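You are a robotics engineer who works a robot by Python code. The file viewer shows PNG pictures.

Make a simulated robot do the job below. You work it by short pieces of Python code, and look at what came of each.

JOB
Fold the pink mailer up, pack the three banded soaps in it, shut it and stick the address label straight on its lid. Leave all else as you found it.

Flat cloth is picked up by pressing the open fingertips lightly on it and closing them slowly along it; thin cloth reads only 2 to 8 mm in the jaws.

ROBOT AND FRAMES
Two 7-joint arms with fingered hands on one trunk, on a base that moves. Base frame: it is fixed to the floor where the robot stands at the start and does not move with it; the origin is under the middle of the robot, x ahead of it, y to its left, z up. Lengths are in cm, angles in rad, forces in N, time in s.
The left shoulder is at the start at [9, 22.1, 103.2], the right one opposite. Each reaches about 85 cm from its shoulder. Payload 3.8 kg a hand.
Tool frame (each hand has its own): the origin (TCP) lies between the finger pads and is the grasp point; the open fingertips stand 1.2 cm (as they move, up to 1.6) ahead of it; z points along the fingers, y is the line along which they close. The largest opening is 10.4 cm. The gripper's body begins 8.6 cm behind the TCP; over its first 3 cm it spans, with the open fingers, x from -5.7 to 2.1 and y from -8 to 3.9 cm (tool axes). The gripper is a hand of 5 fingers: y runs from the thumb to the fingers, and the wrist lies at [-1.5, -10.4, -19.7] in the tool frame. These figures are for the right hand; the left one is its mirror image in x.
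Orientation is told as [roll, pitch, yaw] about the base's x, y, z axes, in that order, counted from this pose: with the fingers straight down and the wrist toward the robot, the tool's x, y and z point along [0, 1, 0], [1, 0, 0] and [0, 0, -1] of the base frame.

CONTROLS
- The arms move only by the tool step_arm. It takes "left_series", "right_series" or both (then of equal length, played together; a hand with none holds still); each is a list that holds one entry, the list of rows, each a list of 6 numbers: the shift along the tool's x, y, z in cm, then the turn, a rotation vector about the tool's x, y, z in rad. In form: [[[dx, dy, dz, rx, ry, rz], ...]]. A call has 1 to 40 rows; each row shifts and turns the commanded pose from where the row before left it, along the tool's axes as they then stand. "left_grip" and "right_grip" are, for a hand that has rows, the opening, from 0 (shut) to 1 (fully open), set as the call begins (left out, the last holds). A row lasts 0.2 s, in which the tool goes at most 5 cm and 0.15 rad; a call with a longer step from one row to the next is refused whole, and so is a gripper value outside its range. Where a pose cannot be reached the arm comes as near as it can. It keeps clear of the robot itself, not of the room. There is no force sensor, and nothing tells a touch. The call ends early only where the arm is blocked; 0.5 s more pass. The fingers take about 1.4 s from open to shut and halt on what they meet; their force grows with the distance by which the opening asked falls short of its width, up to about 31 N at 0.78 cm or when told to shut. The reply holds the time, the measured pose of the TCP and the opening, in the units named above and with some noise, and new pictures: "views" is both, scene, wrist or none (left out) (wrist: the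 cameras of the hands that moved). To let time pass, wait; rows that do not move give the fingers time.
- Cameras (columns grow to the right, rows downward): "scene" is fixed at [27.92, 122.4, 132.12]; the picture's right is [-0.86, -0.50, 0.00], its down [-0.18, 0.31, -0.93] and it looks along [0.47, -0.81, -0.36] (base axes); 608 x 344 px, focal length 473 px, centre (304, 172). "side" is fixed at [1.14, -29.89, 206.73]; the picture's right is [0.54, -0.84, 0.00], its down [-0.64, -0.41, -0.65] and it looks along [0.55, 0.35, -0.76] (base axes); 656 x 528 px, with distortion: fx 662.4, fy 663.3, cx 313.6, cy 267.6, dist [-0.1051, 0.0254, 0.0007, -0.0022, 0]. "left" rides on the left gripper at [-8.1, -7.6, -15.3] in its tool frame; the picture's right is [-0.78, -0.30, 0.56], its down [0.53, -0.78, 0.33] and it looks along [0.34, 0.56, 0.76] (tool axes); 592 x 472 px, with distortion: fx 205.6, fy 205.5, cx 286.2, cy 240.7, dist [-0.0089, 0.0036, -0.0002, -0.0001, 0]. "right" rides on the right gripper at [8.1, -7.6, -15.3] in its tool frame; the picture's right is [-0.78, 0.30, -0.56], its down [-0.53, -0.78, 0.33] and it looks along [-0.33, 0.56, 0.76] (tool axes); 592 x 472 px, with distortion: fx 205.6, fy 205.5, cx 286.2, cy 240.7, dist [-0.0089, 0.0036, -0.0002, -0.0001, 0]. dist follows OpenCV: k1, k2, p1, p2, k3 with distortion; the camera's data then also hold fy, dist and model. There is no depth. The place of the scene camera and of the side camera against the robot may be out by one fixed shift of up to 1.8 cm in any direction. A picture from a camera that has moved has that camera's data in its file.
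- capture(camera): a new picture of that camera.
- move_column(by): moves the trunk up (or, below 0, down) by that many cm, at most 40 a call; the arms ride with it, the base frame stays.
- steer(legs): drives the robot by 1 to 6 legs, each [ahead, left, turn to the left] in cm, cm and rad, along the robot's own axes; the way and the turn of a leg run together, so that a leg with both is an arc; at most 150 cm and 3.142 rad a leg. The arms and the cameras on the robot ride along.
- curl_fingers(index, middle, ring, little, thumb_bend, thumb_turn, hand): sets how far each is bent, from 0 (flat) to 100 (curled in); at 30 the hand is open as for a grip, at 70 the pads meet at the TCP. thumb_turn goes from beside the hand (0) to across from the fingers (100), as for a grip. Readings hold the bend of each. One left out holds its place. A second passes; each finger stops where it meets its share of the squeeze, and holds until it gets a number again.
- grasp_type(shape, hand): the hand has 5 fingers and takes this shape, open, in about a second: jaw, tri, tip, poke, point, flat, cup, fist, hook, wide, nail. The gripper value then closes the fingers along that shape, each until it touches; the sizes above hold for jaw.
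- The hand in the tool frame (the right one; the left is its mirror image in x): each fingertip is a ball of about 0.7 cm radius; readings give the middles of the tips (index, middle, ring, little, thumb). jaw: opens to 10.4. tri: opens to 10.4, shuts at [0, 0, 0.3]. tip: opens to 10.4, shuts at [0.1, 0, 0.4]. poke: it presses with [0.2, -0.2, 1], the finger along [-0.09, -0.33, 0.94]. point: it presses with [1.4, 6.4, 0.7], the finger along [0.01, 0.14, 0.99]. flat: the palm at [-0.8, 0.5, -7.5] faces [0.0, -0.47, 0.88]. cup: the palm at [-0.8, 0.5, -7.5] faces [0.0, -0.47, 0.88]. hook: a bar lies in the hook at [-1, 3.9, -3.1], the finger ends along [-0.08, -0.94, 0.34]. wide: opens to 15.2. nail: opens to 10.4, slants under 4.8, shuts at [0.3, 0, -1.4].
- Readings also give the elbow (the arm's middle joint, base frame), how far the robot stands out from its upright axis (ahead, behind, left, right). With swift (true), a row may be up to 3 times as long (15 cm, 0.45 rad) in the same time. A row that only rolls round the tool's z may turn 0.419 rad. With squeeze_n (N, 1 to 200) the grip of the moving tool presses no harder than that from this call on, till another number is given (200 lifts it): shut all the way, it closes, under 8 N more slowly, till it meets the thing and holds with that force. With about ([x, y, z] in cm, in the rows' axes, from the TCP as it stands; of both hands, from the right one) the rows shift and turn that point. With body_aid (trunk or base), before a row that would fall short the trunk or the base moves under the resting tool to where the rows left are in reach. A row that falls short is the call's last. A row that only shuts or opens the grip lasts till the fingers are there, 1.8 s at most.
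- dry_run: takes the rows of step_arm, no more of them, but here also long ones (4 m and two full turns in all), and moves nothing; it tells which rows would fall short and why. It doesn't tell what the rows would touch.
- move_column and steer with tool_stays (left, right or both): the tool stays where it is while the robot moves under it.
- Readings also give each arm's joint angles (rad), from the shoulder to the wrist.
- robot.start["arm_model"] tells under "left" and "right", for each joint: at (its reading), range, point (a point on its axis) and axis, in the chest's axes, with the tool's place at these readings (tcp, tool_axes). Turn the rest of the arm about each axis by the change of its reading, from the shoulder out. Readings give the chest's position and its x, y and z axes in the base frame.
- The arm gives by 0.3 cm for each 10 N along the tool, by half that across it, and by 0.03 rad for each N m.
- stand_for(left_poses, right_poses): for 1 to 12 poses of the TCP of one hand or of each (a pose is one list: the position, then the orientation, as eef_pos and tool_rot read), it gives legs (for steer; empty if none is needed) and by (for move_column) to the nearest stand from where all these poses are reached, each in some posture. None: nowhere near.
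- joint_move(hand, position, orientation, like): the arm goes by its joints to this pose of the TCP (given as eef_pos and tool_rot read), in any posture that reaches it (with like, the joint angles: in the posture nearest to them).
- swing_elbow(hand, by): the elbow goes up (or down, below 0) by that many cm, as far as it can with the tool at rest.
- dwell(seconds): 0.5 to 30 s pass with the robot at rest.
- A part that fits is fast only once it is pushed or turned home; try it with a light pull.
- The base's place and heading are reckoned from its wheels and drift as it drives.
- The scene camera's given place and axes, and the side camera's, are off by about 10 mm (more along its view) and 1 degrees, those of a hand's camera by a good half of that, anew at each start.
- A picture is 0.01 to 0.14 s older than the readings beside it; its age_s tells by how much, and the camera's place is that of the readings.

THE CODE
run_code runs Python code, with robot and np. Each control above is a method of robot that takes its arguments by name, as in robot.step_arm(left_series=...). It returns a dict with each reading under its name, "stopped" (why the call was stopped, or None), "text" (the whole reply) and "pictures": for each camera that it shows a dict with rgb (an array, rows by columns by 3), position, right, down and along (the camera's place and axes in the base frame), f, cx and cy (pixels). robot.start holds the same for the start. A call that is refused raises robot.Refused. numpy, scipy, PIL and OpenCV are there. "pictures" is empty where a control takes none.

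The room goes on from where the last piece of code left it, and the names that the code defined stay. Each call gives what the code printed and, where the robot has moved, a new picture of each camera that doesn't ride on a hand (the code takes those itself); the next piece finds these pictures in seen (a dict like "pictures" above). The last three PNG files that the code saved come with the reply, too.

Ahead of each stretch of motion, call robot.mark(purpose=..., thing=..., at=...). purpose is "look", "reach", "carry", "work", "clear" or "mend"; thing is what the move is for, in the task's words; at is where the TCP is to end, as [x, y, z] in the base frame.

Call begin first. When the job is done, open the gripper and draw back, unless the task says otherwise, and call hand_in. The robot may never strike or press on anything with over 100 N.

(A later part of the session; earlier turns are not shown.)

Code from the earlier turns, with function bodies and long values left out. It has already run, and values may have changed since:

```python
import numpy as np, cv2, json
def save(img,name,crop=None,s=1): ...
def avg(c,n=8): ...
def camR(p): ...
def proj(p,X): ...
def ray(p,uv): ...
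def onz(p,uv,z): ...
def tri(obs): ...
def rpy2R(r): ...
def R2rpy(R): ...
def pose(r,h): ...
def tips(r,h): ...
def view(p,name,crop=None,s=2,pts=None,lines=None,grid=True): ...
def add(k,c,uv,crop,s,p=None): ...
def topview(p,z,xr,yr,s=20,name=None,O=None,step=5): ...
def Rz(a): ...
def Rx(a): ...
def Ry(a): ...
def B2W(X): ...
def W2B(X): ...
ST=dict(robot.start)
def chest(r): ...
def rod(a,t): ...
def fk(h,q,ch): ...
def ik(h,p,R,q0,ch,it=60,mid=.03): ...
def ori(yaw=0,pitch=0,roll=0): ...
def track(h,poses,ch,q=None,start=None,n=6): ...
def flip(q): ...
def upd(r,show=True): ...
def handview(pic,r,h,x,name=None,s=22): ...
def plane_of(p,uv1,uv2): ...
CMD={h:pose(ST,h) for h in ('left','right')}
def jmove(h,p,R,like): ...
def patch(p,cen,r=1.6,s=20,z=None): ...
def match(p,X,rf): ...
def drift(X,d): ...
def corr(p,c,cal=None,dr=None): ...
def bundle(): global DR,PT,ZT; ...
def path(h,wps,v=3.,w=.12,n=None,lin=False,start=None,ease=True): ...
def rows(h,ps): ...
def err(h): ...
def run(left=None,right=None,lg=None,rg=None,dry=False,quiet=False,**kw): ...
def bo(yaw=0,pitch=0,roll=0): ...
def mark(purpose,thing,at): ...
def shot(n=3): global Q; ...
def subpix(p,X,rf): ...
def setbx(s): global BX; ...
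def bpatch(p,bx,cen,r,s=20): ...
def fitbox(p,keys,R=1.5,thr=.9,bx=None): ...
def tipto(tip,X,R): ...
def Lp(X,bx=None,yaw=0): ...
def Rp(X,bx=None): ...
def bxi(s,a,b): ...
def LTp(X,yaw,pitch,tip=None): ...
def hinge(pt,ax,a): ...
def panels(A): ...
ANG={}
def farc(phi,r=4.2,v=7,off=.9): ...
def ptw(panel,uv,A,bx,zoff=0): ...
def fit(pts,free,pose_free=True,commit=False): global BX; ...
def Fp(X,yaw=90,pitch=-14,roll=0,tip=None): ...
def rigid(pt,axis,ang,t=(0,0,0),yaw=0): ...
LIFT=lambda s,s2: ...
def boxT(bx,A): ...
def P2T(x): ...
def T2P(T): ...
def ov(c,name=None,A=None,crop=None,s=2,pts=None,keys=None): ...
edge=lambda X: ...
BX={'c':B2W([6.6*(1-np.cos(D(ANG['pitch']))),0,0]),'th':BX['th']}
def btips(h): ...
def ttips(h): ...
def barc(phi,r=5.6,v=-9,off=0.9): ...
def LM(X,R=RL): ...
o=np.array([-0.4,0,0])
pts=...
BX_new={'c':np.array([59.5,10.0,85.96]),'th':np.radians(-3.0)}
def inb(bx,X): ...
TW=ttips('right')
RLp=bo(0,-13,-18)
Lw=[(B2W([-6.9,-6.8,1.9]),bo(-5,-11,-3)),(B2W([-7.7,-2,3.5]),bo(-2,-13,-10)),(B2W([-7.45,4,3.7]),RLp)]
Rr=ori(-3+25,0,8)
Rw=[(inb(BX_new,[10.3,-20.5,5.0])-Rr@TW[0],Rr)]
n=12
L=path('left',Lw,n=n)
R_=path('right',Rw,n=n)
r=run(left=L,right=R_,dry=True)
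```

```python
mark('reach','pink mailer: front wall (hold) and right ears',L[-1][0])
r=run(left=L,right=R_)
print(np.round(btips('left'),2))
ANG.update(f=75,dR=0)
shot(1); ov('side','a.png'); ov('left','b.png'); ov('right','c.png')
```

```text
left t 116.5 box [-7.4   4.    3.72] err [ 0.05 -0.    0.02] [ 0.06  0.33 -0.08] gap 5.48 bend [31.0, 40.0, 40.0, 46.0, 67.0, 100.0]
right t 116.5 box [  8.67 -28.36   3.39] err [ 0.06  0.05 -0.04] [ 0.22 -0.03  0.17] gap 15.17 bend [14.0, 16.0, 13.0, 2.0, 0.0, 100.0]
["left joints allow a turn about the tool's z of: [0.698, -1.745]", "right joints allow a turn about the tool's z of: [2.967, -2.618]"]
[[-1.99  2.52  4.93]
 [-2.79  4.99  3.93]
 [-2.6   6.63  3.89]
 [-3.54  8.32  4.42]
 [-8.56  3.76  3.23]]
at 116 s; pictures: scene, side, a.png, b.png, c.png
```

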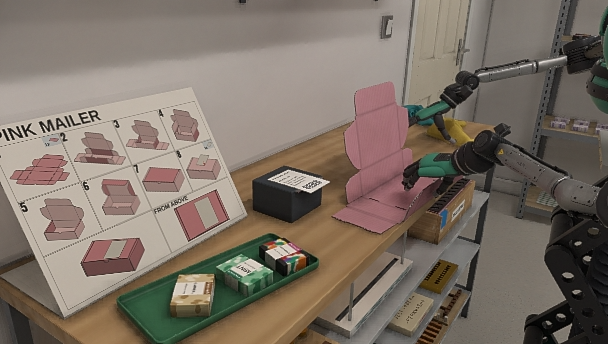

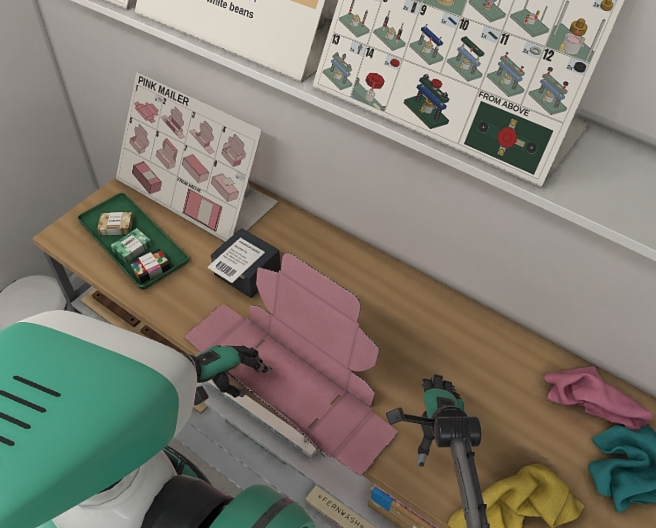

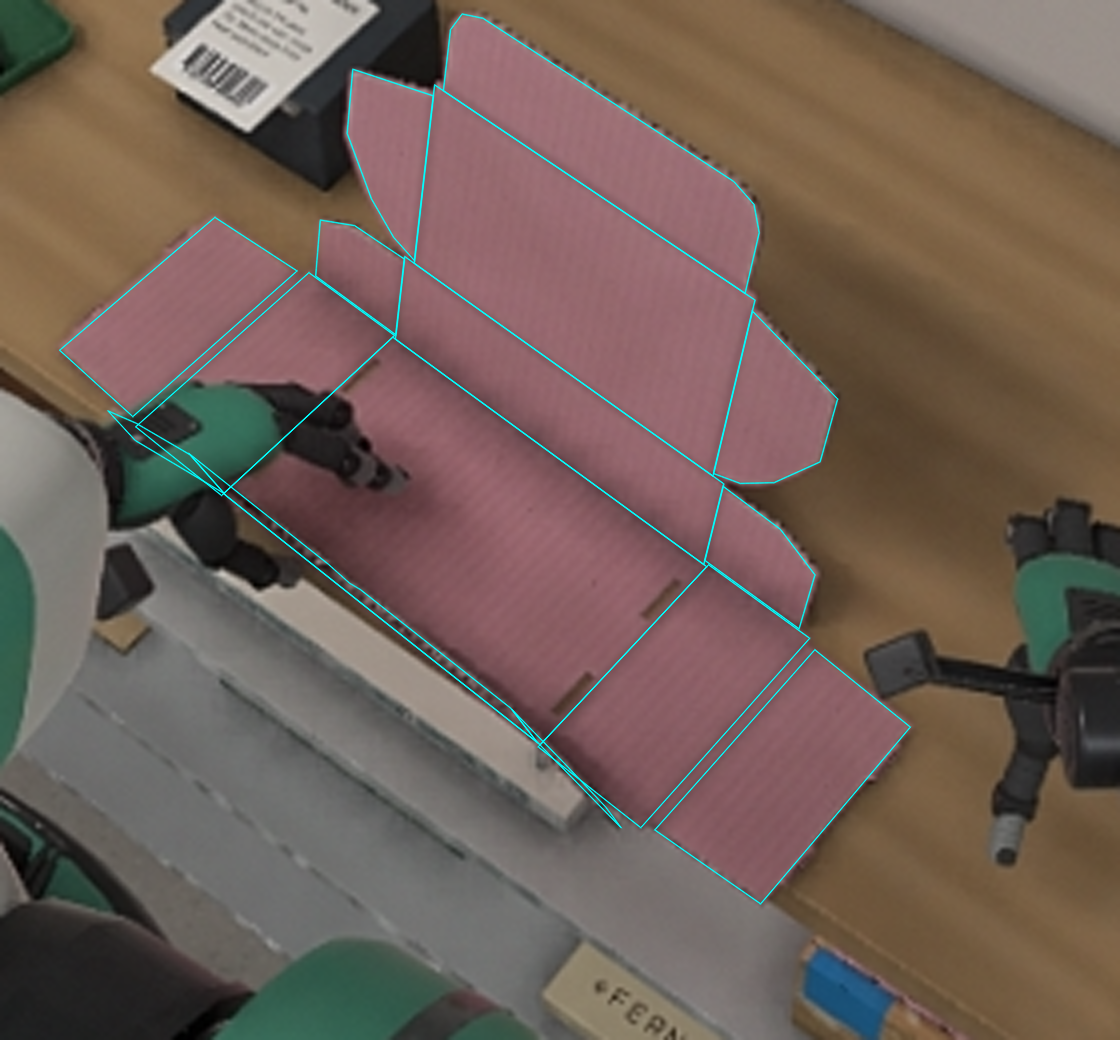

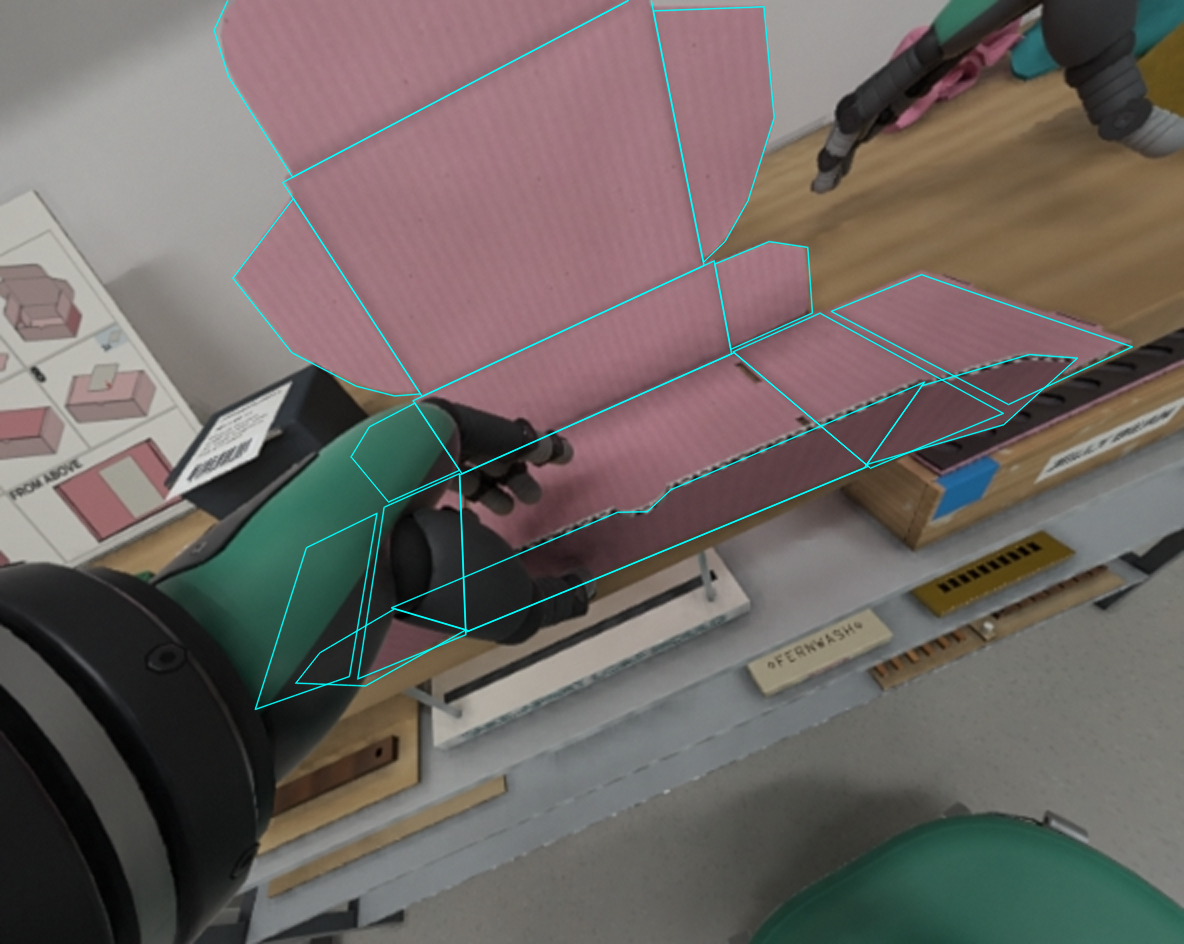

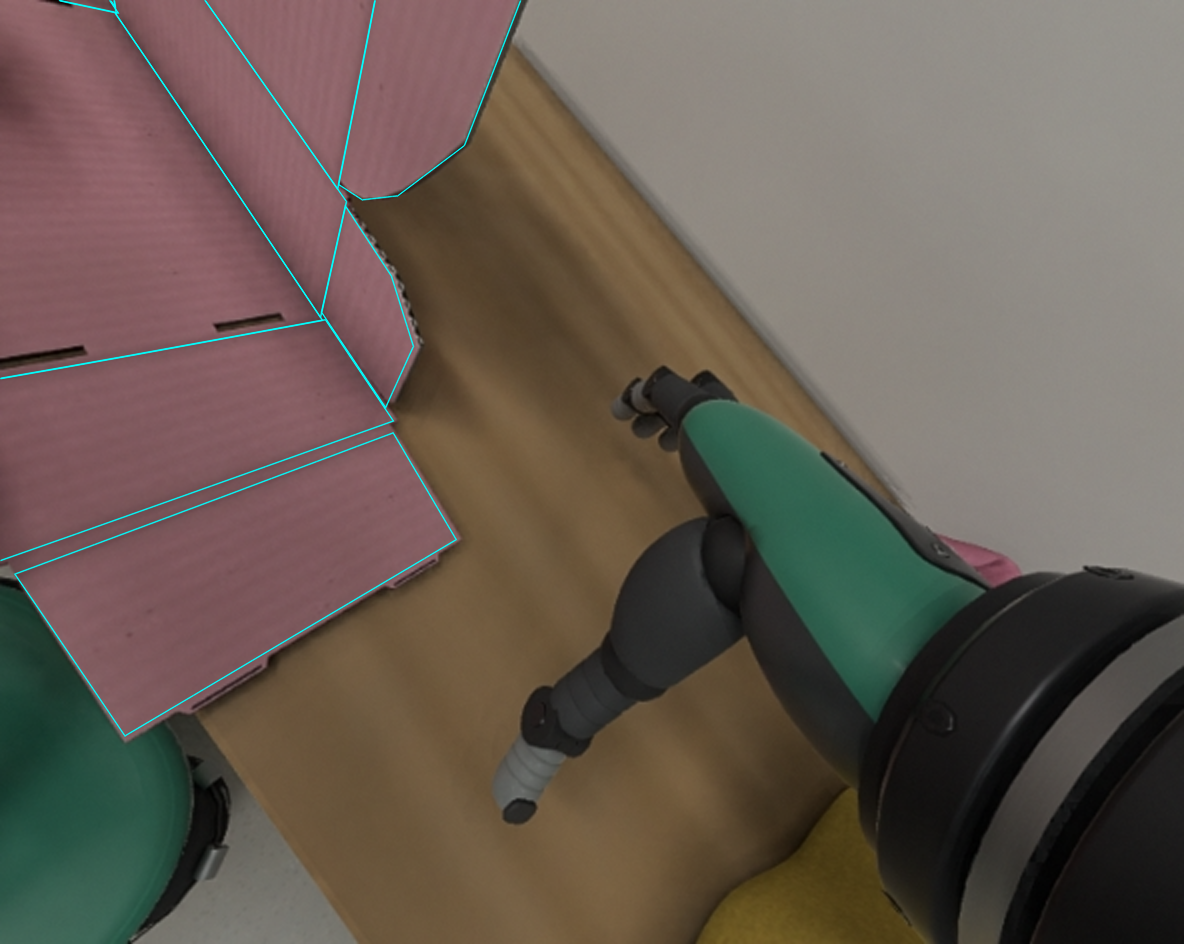

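```python
mark('work','pink mailer: pinch the front wall',CMD['left'][0])
r=run(left=[CMD['left']],lg=0.0)
print(np.round(btips('left'),2), ST['left_shape'])
shot(1); ov('left','b.png')
```

```text
left t 117.2 box [-7.44  3.99  3.68] err [ 0.01 -0.01 -0.02] [ 0.17  0.32 -0.06] gap 4.17 bend [37.0, 45.0, 47.0, 49.0, 70.0, 100.0]
["left joints allow a turn about the tool's z of: [0.698, -1.745]"]
[[-2.46  3.35  4.61]
 [-3.51  4.9   3.82]
 [-3.55  6.5   3.63]
 [-3.84  8.33  4.34]
 [-8.36  3.89  3.17]] jaw
at 117 s; pictures: scene, side, b.png
```

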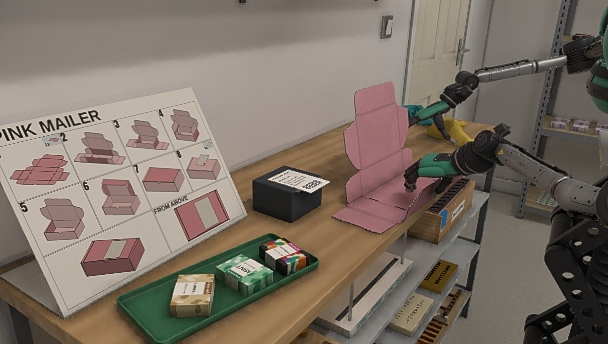

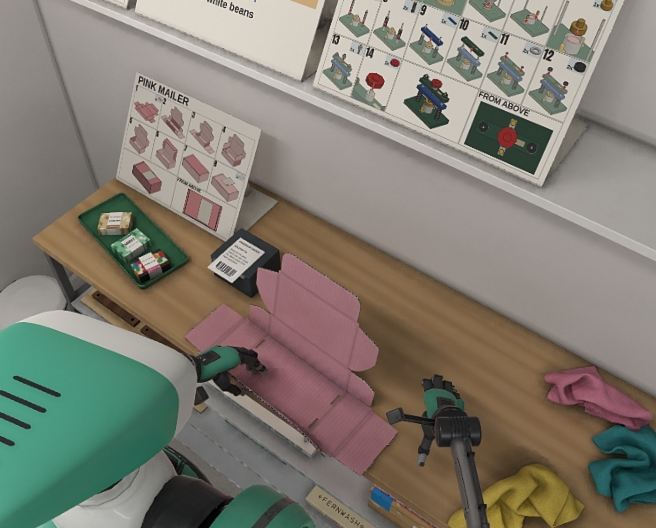

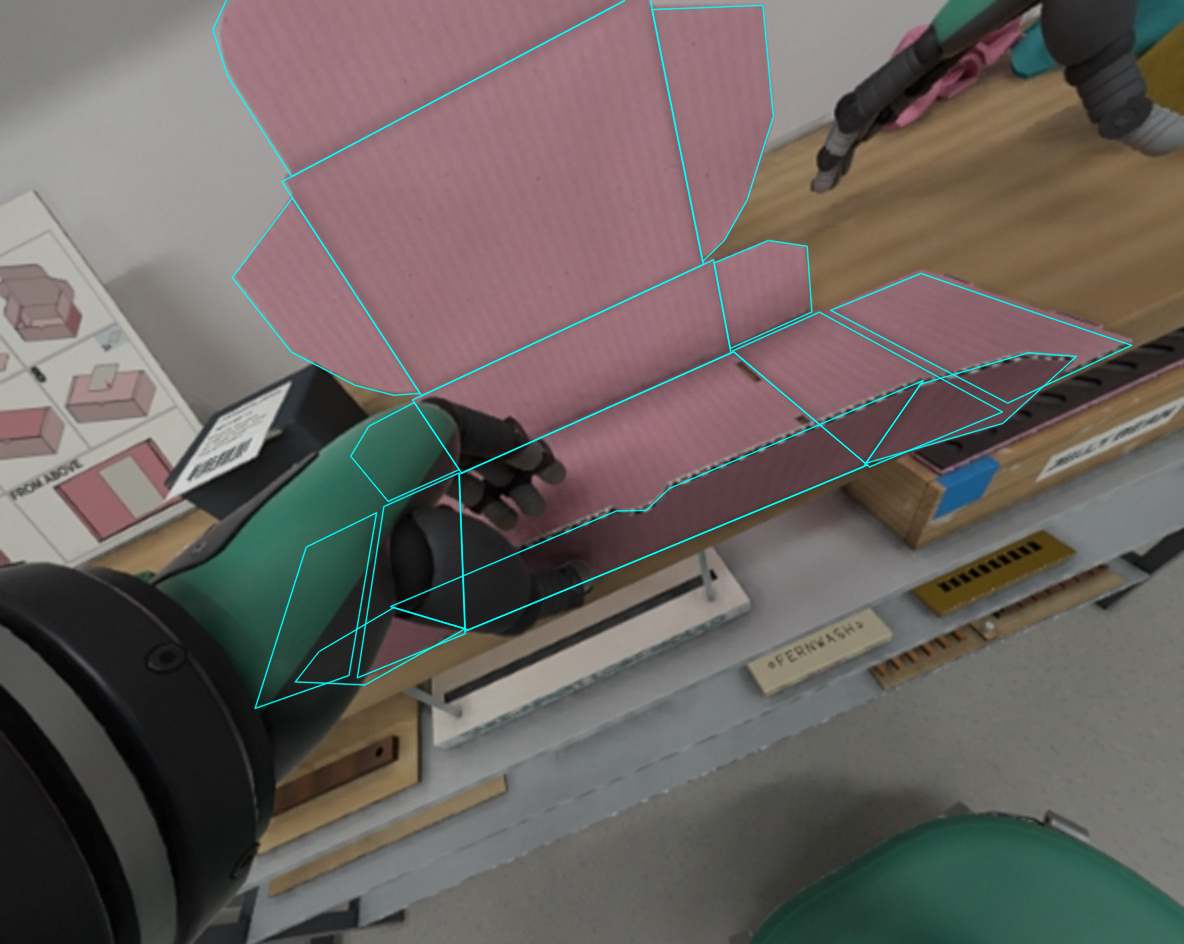

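```python
r=run(left=[CMD['left']]*5,lg=0.0)
print(np.round(btips('left'),2), ST['left_shape'])
shot(1); ov('left','b.png')
```

```text
left t 120.6 box [-7.42  3.99  3.71] err [ 0.03 -0.01  0.01] [ 0.17  0.32 -0.06] gap 0.01 bend [68.0, 68.0, 69.0, 70.0, 70.0, 100.0]
["left joints allow a turn about the tool's z of: [0.698, -1.745]"]
[[-6.67  3.23  3.58]
 [-6.23  4.93  3.19]
 [-6.29  6.66  3.05]
 [-6.66  8.37  3.77]
 [-8.07  3.85  3.26]] jaw
at 121 s; pictures: scene, side, b.png
```

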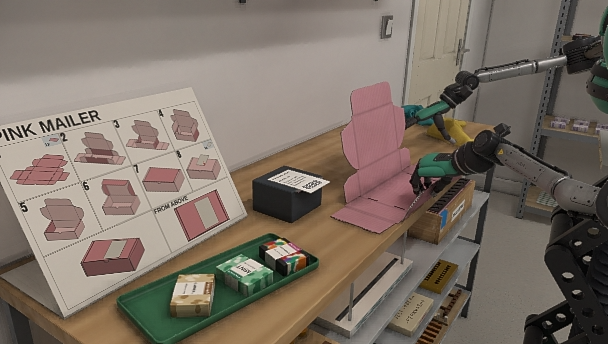

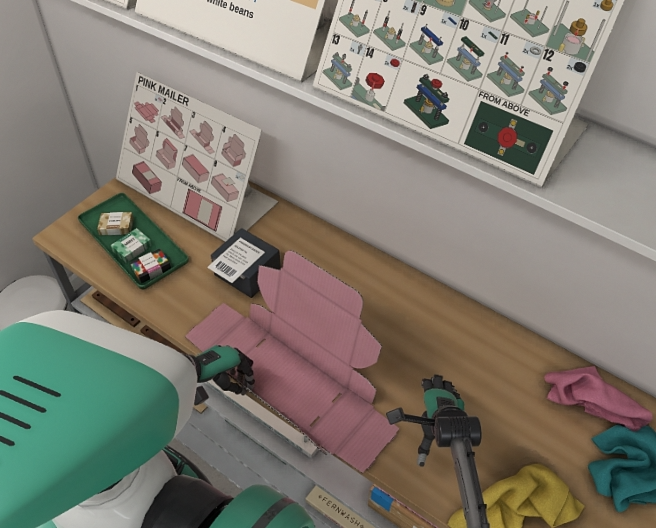

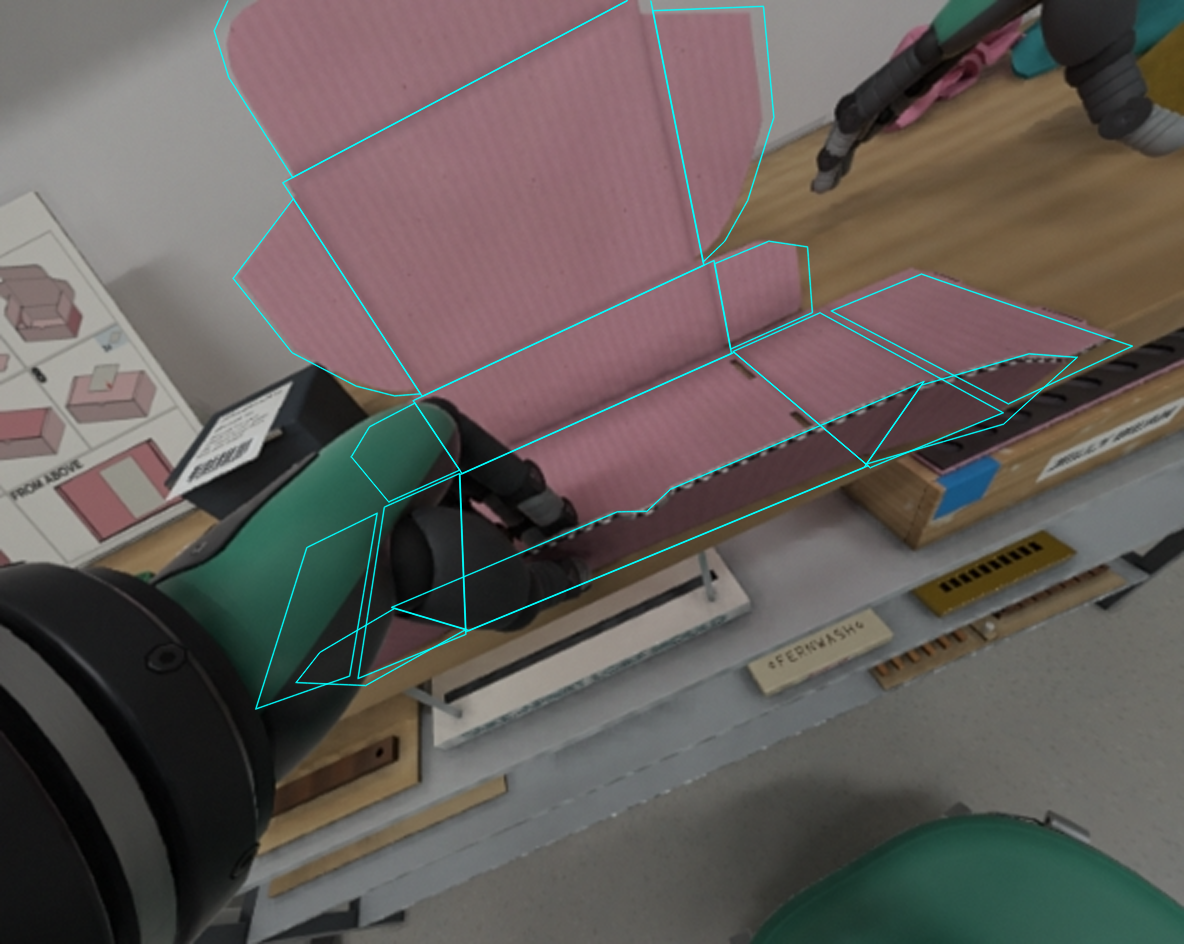

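```python
shot(2); ov('side','a.png'); ov('scene','b.png'); ov('right','c.png')
```

```text
at 121 s; pictures: a.png, b.png, c.png
```

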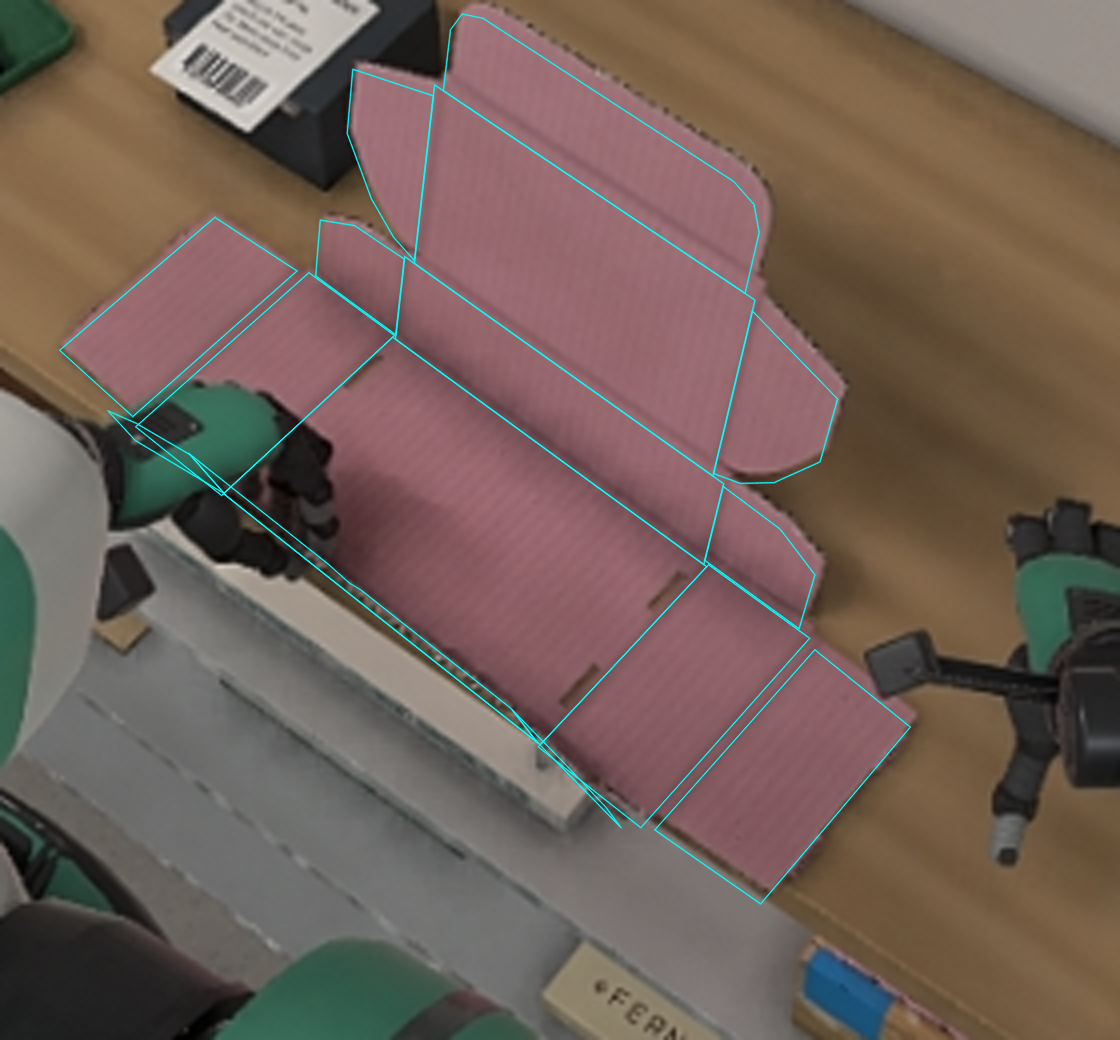

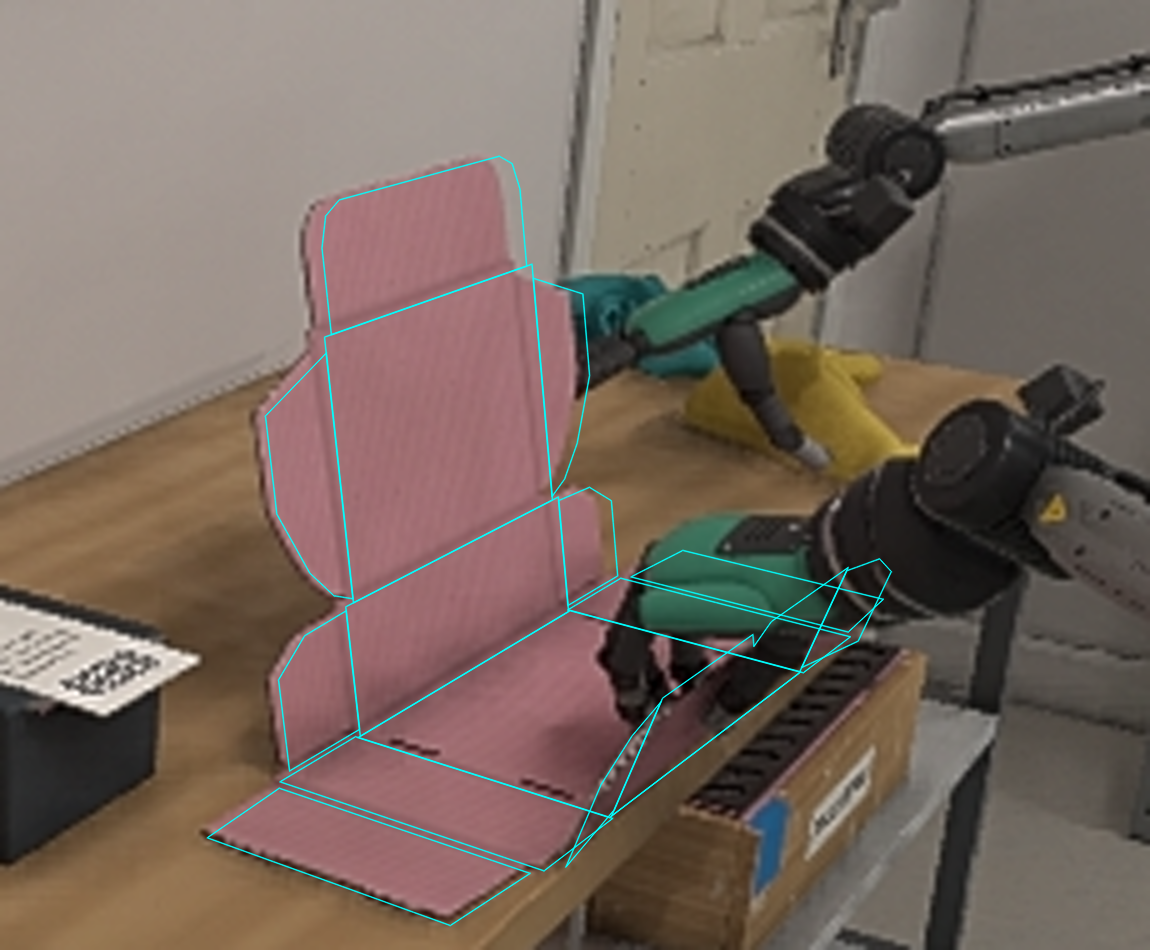

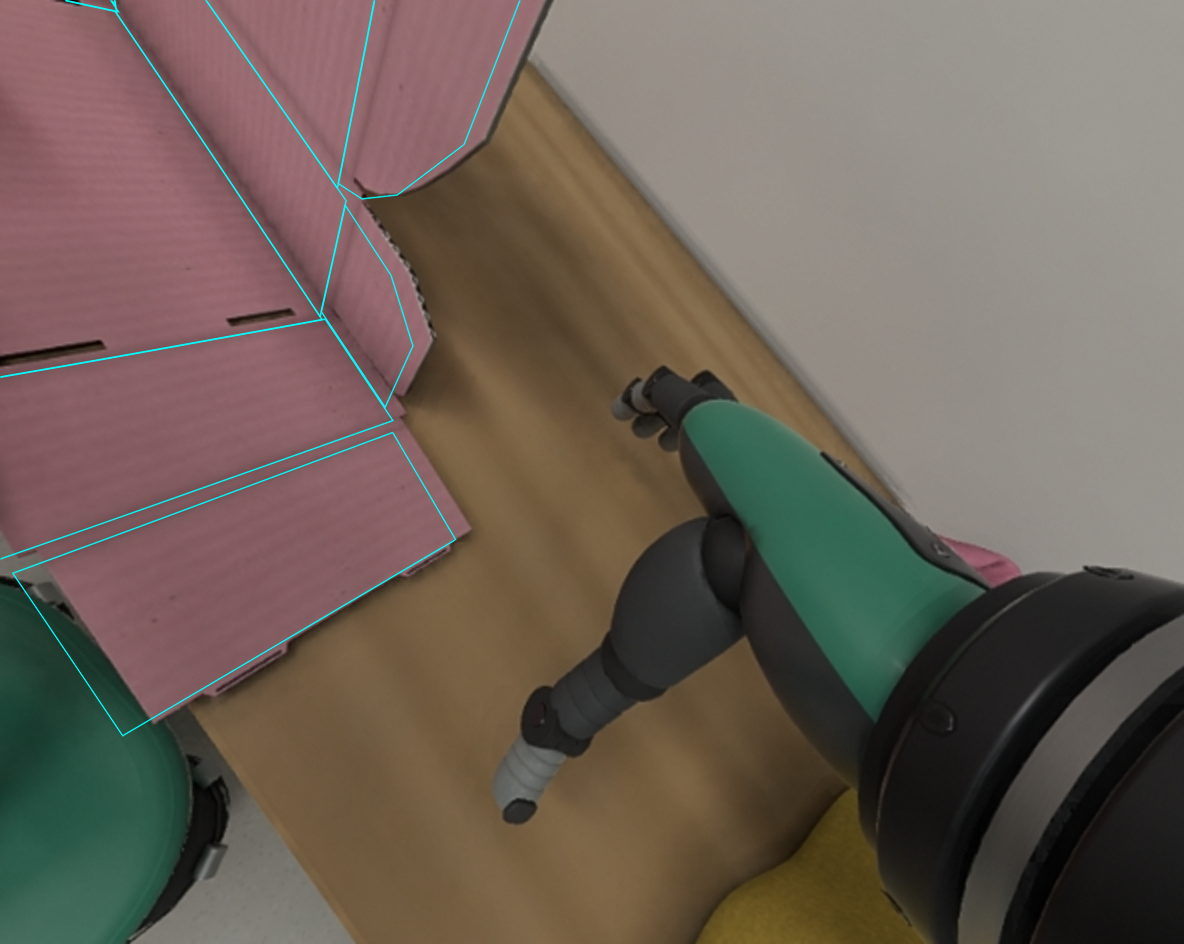

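```python
pts=[('side','floor',(3.5,10.67),(365,371)),('side','floor',(3.5,-10.67),(667,590)),('side','floor',(-3.5,-10.67),(579,685)),('side','iR',(6.05,-24.75),(917,715)),
('right','floor',(3.5,-10.67),(261,317)),('right','iR',(6.05,-24.75),(470,531)),('right','iR',(-6.05,-24.75),(155,720)),('scene','floor',(3.5,10.67),(415,747)),('scene','floor',(-3.5,10.67),(547,789))]
fit(pts,[],commit=True)
pb=W2B(CMD['left'][0]); Rb=Rz(-BX['th'])@CMD['left'][1]; print(np.round(pb,2))
dth=BX_new['th']
p1=inb(BX_new,pb); R1=Rz(dth)@Rb
pm=(CMD['left'][0]+p1)/2+np.array([0,0,0.3])
Rm=Rz((dth+BX['th'])/2)@Rb
R2=Rz(dth)@Ry(np.radians(7))@Rb
print(np.round(R2,2), np.round(ori(-3,-5,-18),2))
p2=inb(BX_new,pb+np.array([0.45,0,-0.25]))
mark('carry','pink mailer',p2)
L=path('left',[(pm,Rm),(p2,R2)],n=8)
r=run(left=L)
BX.update(c=BX_new['c'].copy(),th=BX_new['th']); ANG.update(f=80)
print(np.round(btips('left'),2))
shot(2); ov('side','a.png'); ov('left','b.png'); ov('right','c.png')
```

```text
[57.28 14.79 85.96] -7.55 {} res mm [1.1 1.2 1.  0.2 1.7 1.4 1.  1.3 1. ]
[-7.88  4.08  3.7 ]
[[ 0.09  0.99  0.08]
 [ 0.95 -0.06 -0.32]
 [-0.31  0.1  -0.95]] [[ 0.08  0.99  0.07]
 [ 0.95 -0.05 -0.31]
 [-0.31  0.09 -0.95]]
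left t 122.7 box [-4.93 -0.86  3.68] err [-0.02  0.13  0.23] [-0.03 -0.13  0.05] gap 0.01 bend [69.0, 70.0, 71.0, 71.0, 71.0, 100.0]
["left joints allow a turn about the tool's z of: [0.873, -1.396]"]
[[-6.6   3.51  3.63]
 [-6.71  5.14  3.12]
 [-6.79  6.83  2.9 ]
 [-7.07  8.56  3.57]
 [-7.87  4.    3.48]]
at 123 s; pictures: scene, side, a.png, b.png, c.png
```

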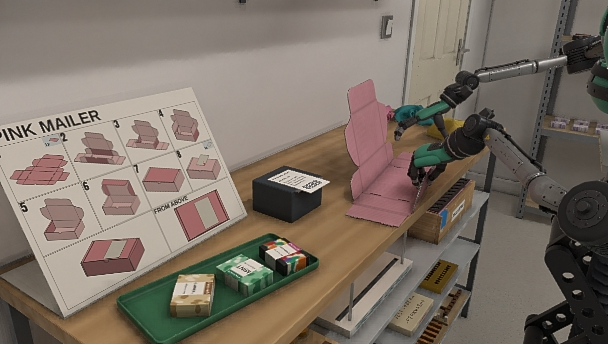

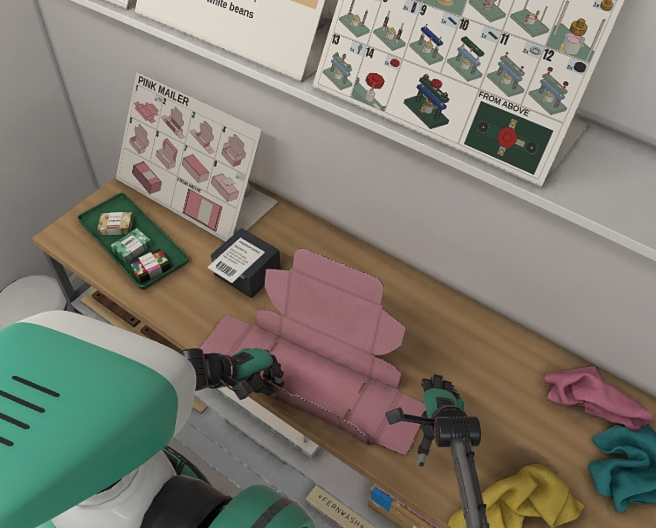

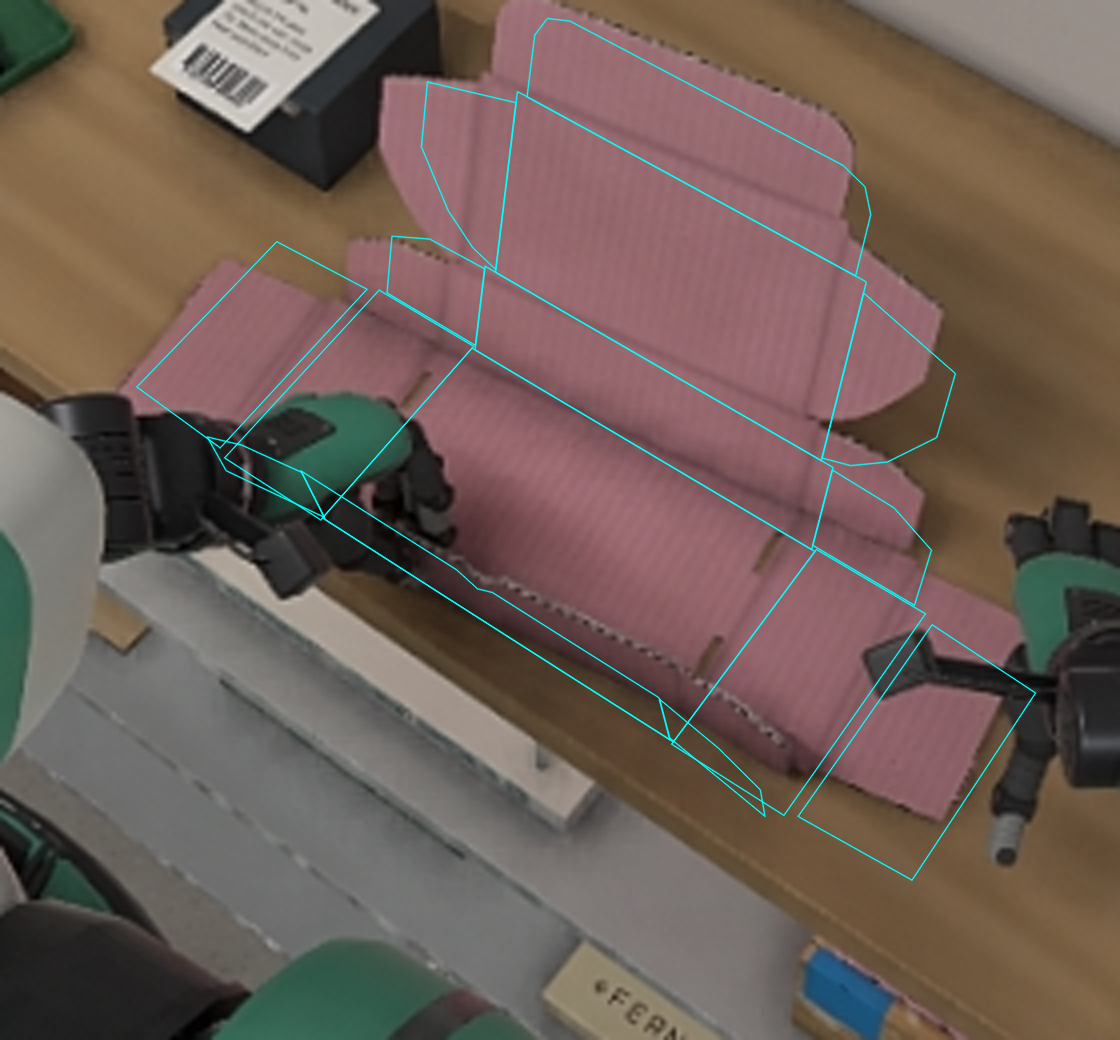

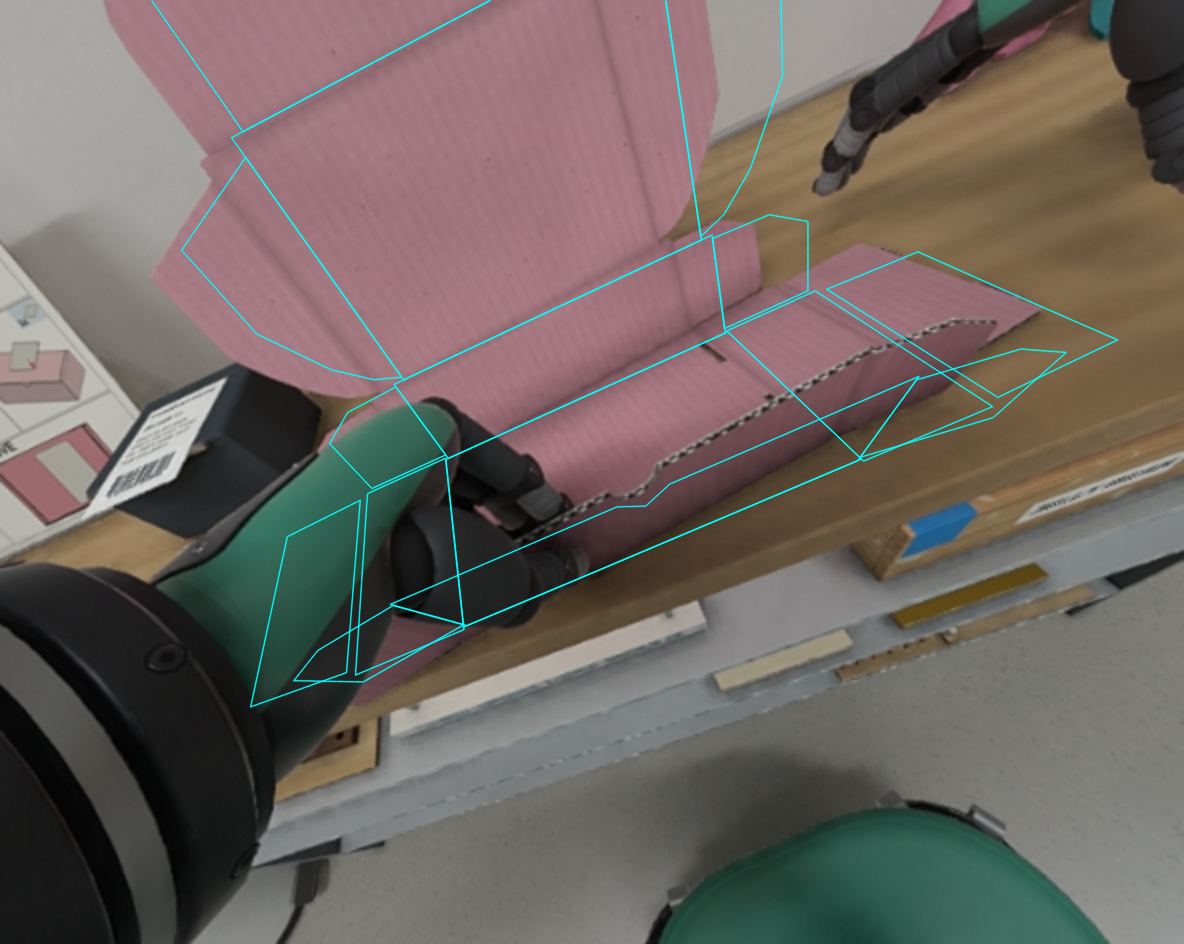

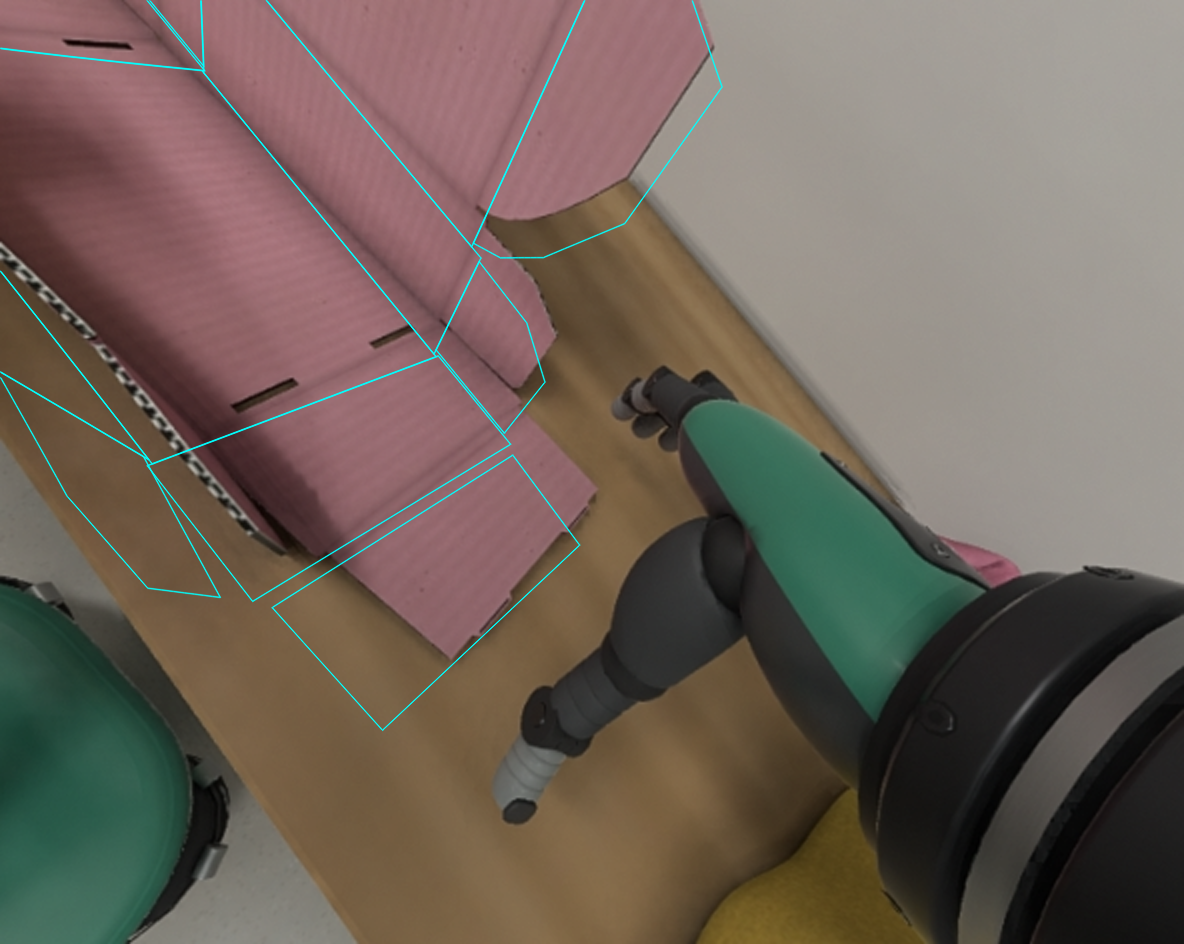

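```python
pts=[('side','floor',(3.5,10.67),(418,390)),('side','floor',(3.5,-10.67),(768,553)),('side','floor',(-3.5,-10.67),(708,659)),('side','iL',(6.05,24.75),(228,259)),('side','iR',(-6.05,-24.75),(941,821)),
('right','floor',(3.5,10.67),(98,44)),('right','floor',(3.5,-10.67),(391,337)),('right','floor',(-3.5,-10.67),(265,395)),('right','iR',(6.05,-24.75),(596,492)),('right','iR',(-6.05,-24.75),(451,657)),
('left','f',(-12.05,0),(634,496)),('right','f',(-13.1,-11),(97,343)),('right','efR',(-11.37,-17.2),(252,535)),('right','ebR',(11.37,-17.2),(555,335)),('right','b',(13.1,-11),(486,222))]
fit(pts,['f','efR','ebR','b'],commit=True)
ov('side','a.png'); ov('left','b.png'); ov('right','c.png')
print(np.round(btips('left'),2)); print(np.round(btips('right'),2))
```

```text
[59.84 10.9  85.96] 4.15 {'f': np.float64(82.5), 'efR': np.float64(-8.2), 'ebR': np.float64(-1.3), 'b': np.float64(73.8)} res mm [1.6 0.4 0.4 2.  0.2 5.8 0.5 1.  2.1 1.1 2.3 2.3 1.4 0.2 0.1]
[[-6.52  3.43  3.63]
 [-6.42  5.06  3.12]
 [-6.29  6.75  2.9 ]
 [-6.36  8.5   3.57]
 [-7.72  4.08  3.48]]
[[  7.31 -22.38   4.98]
 [  7.94 -24.02   4.52]
 [  8.39 -25.51   4.66]
 [  8.35 -27.7    6.23]
 [ -8.28 -28.22   4.83]]
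at 123 s; pictures: a.png, b.png, c.png
```

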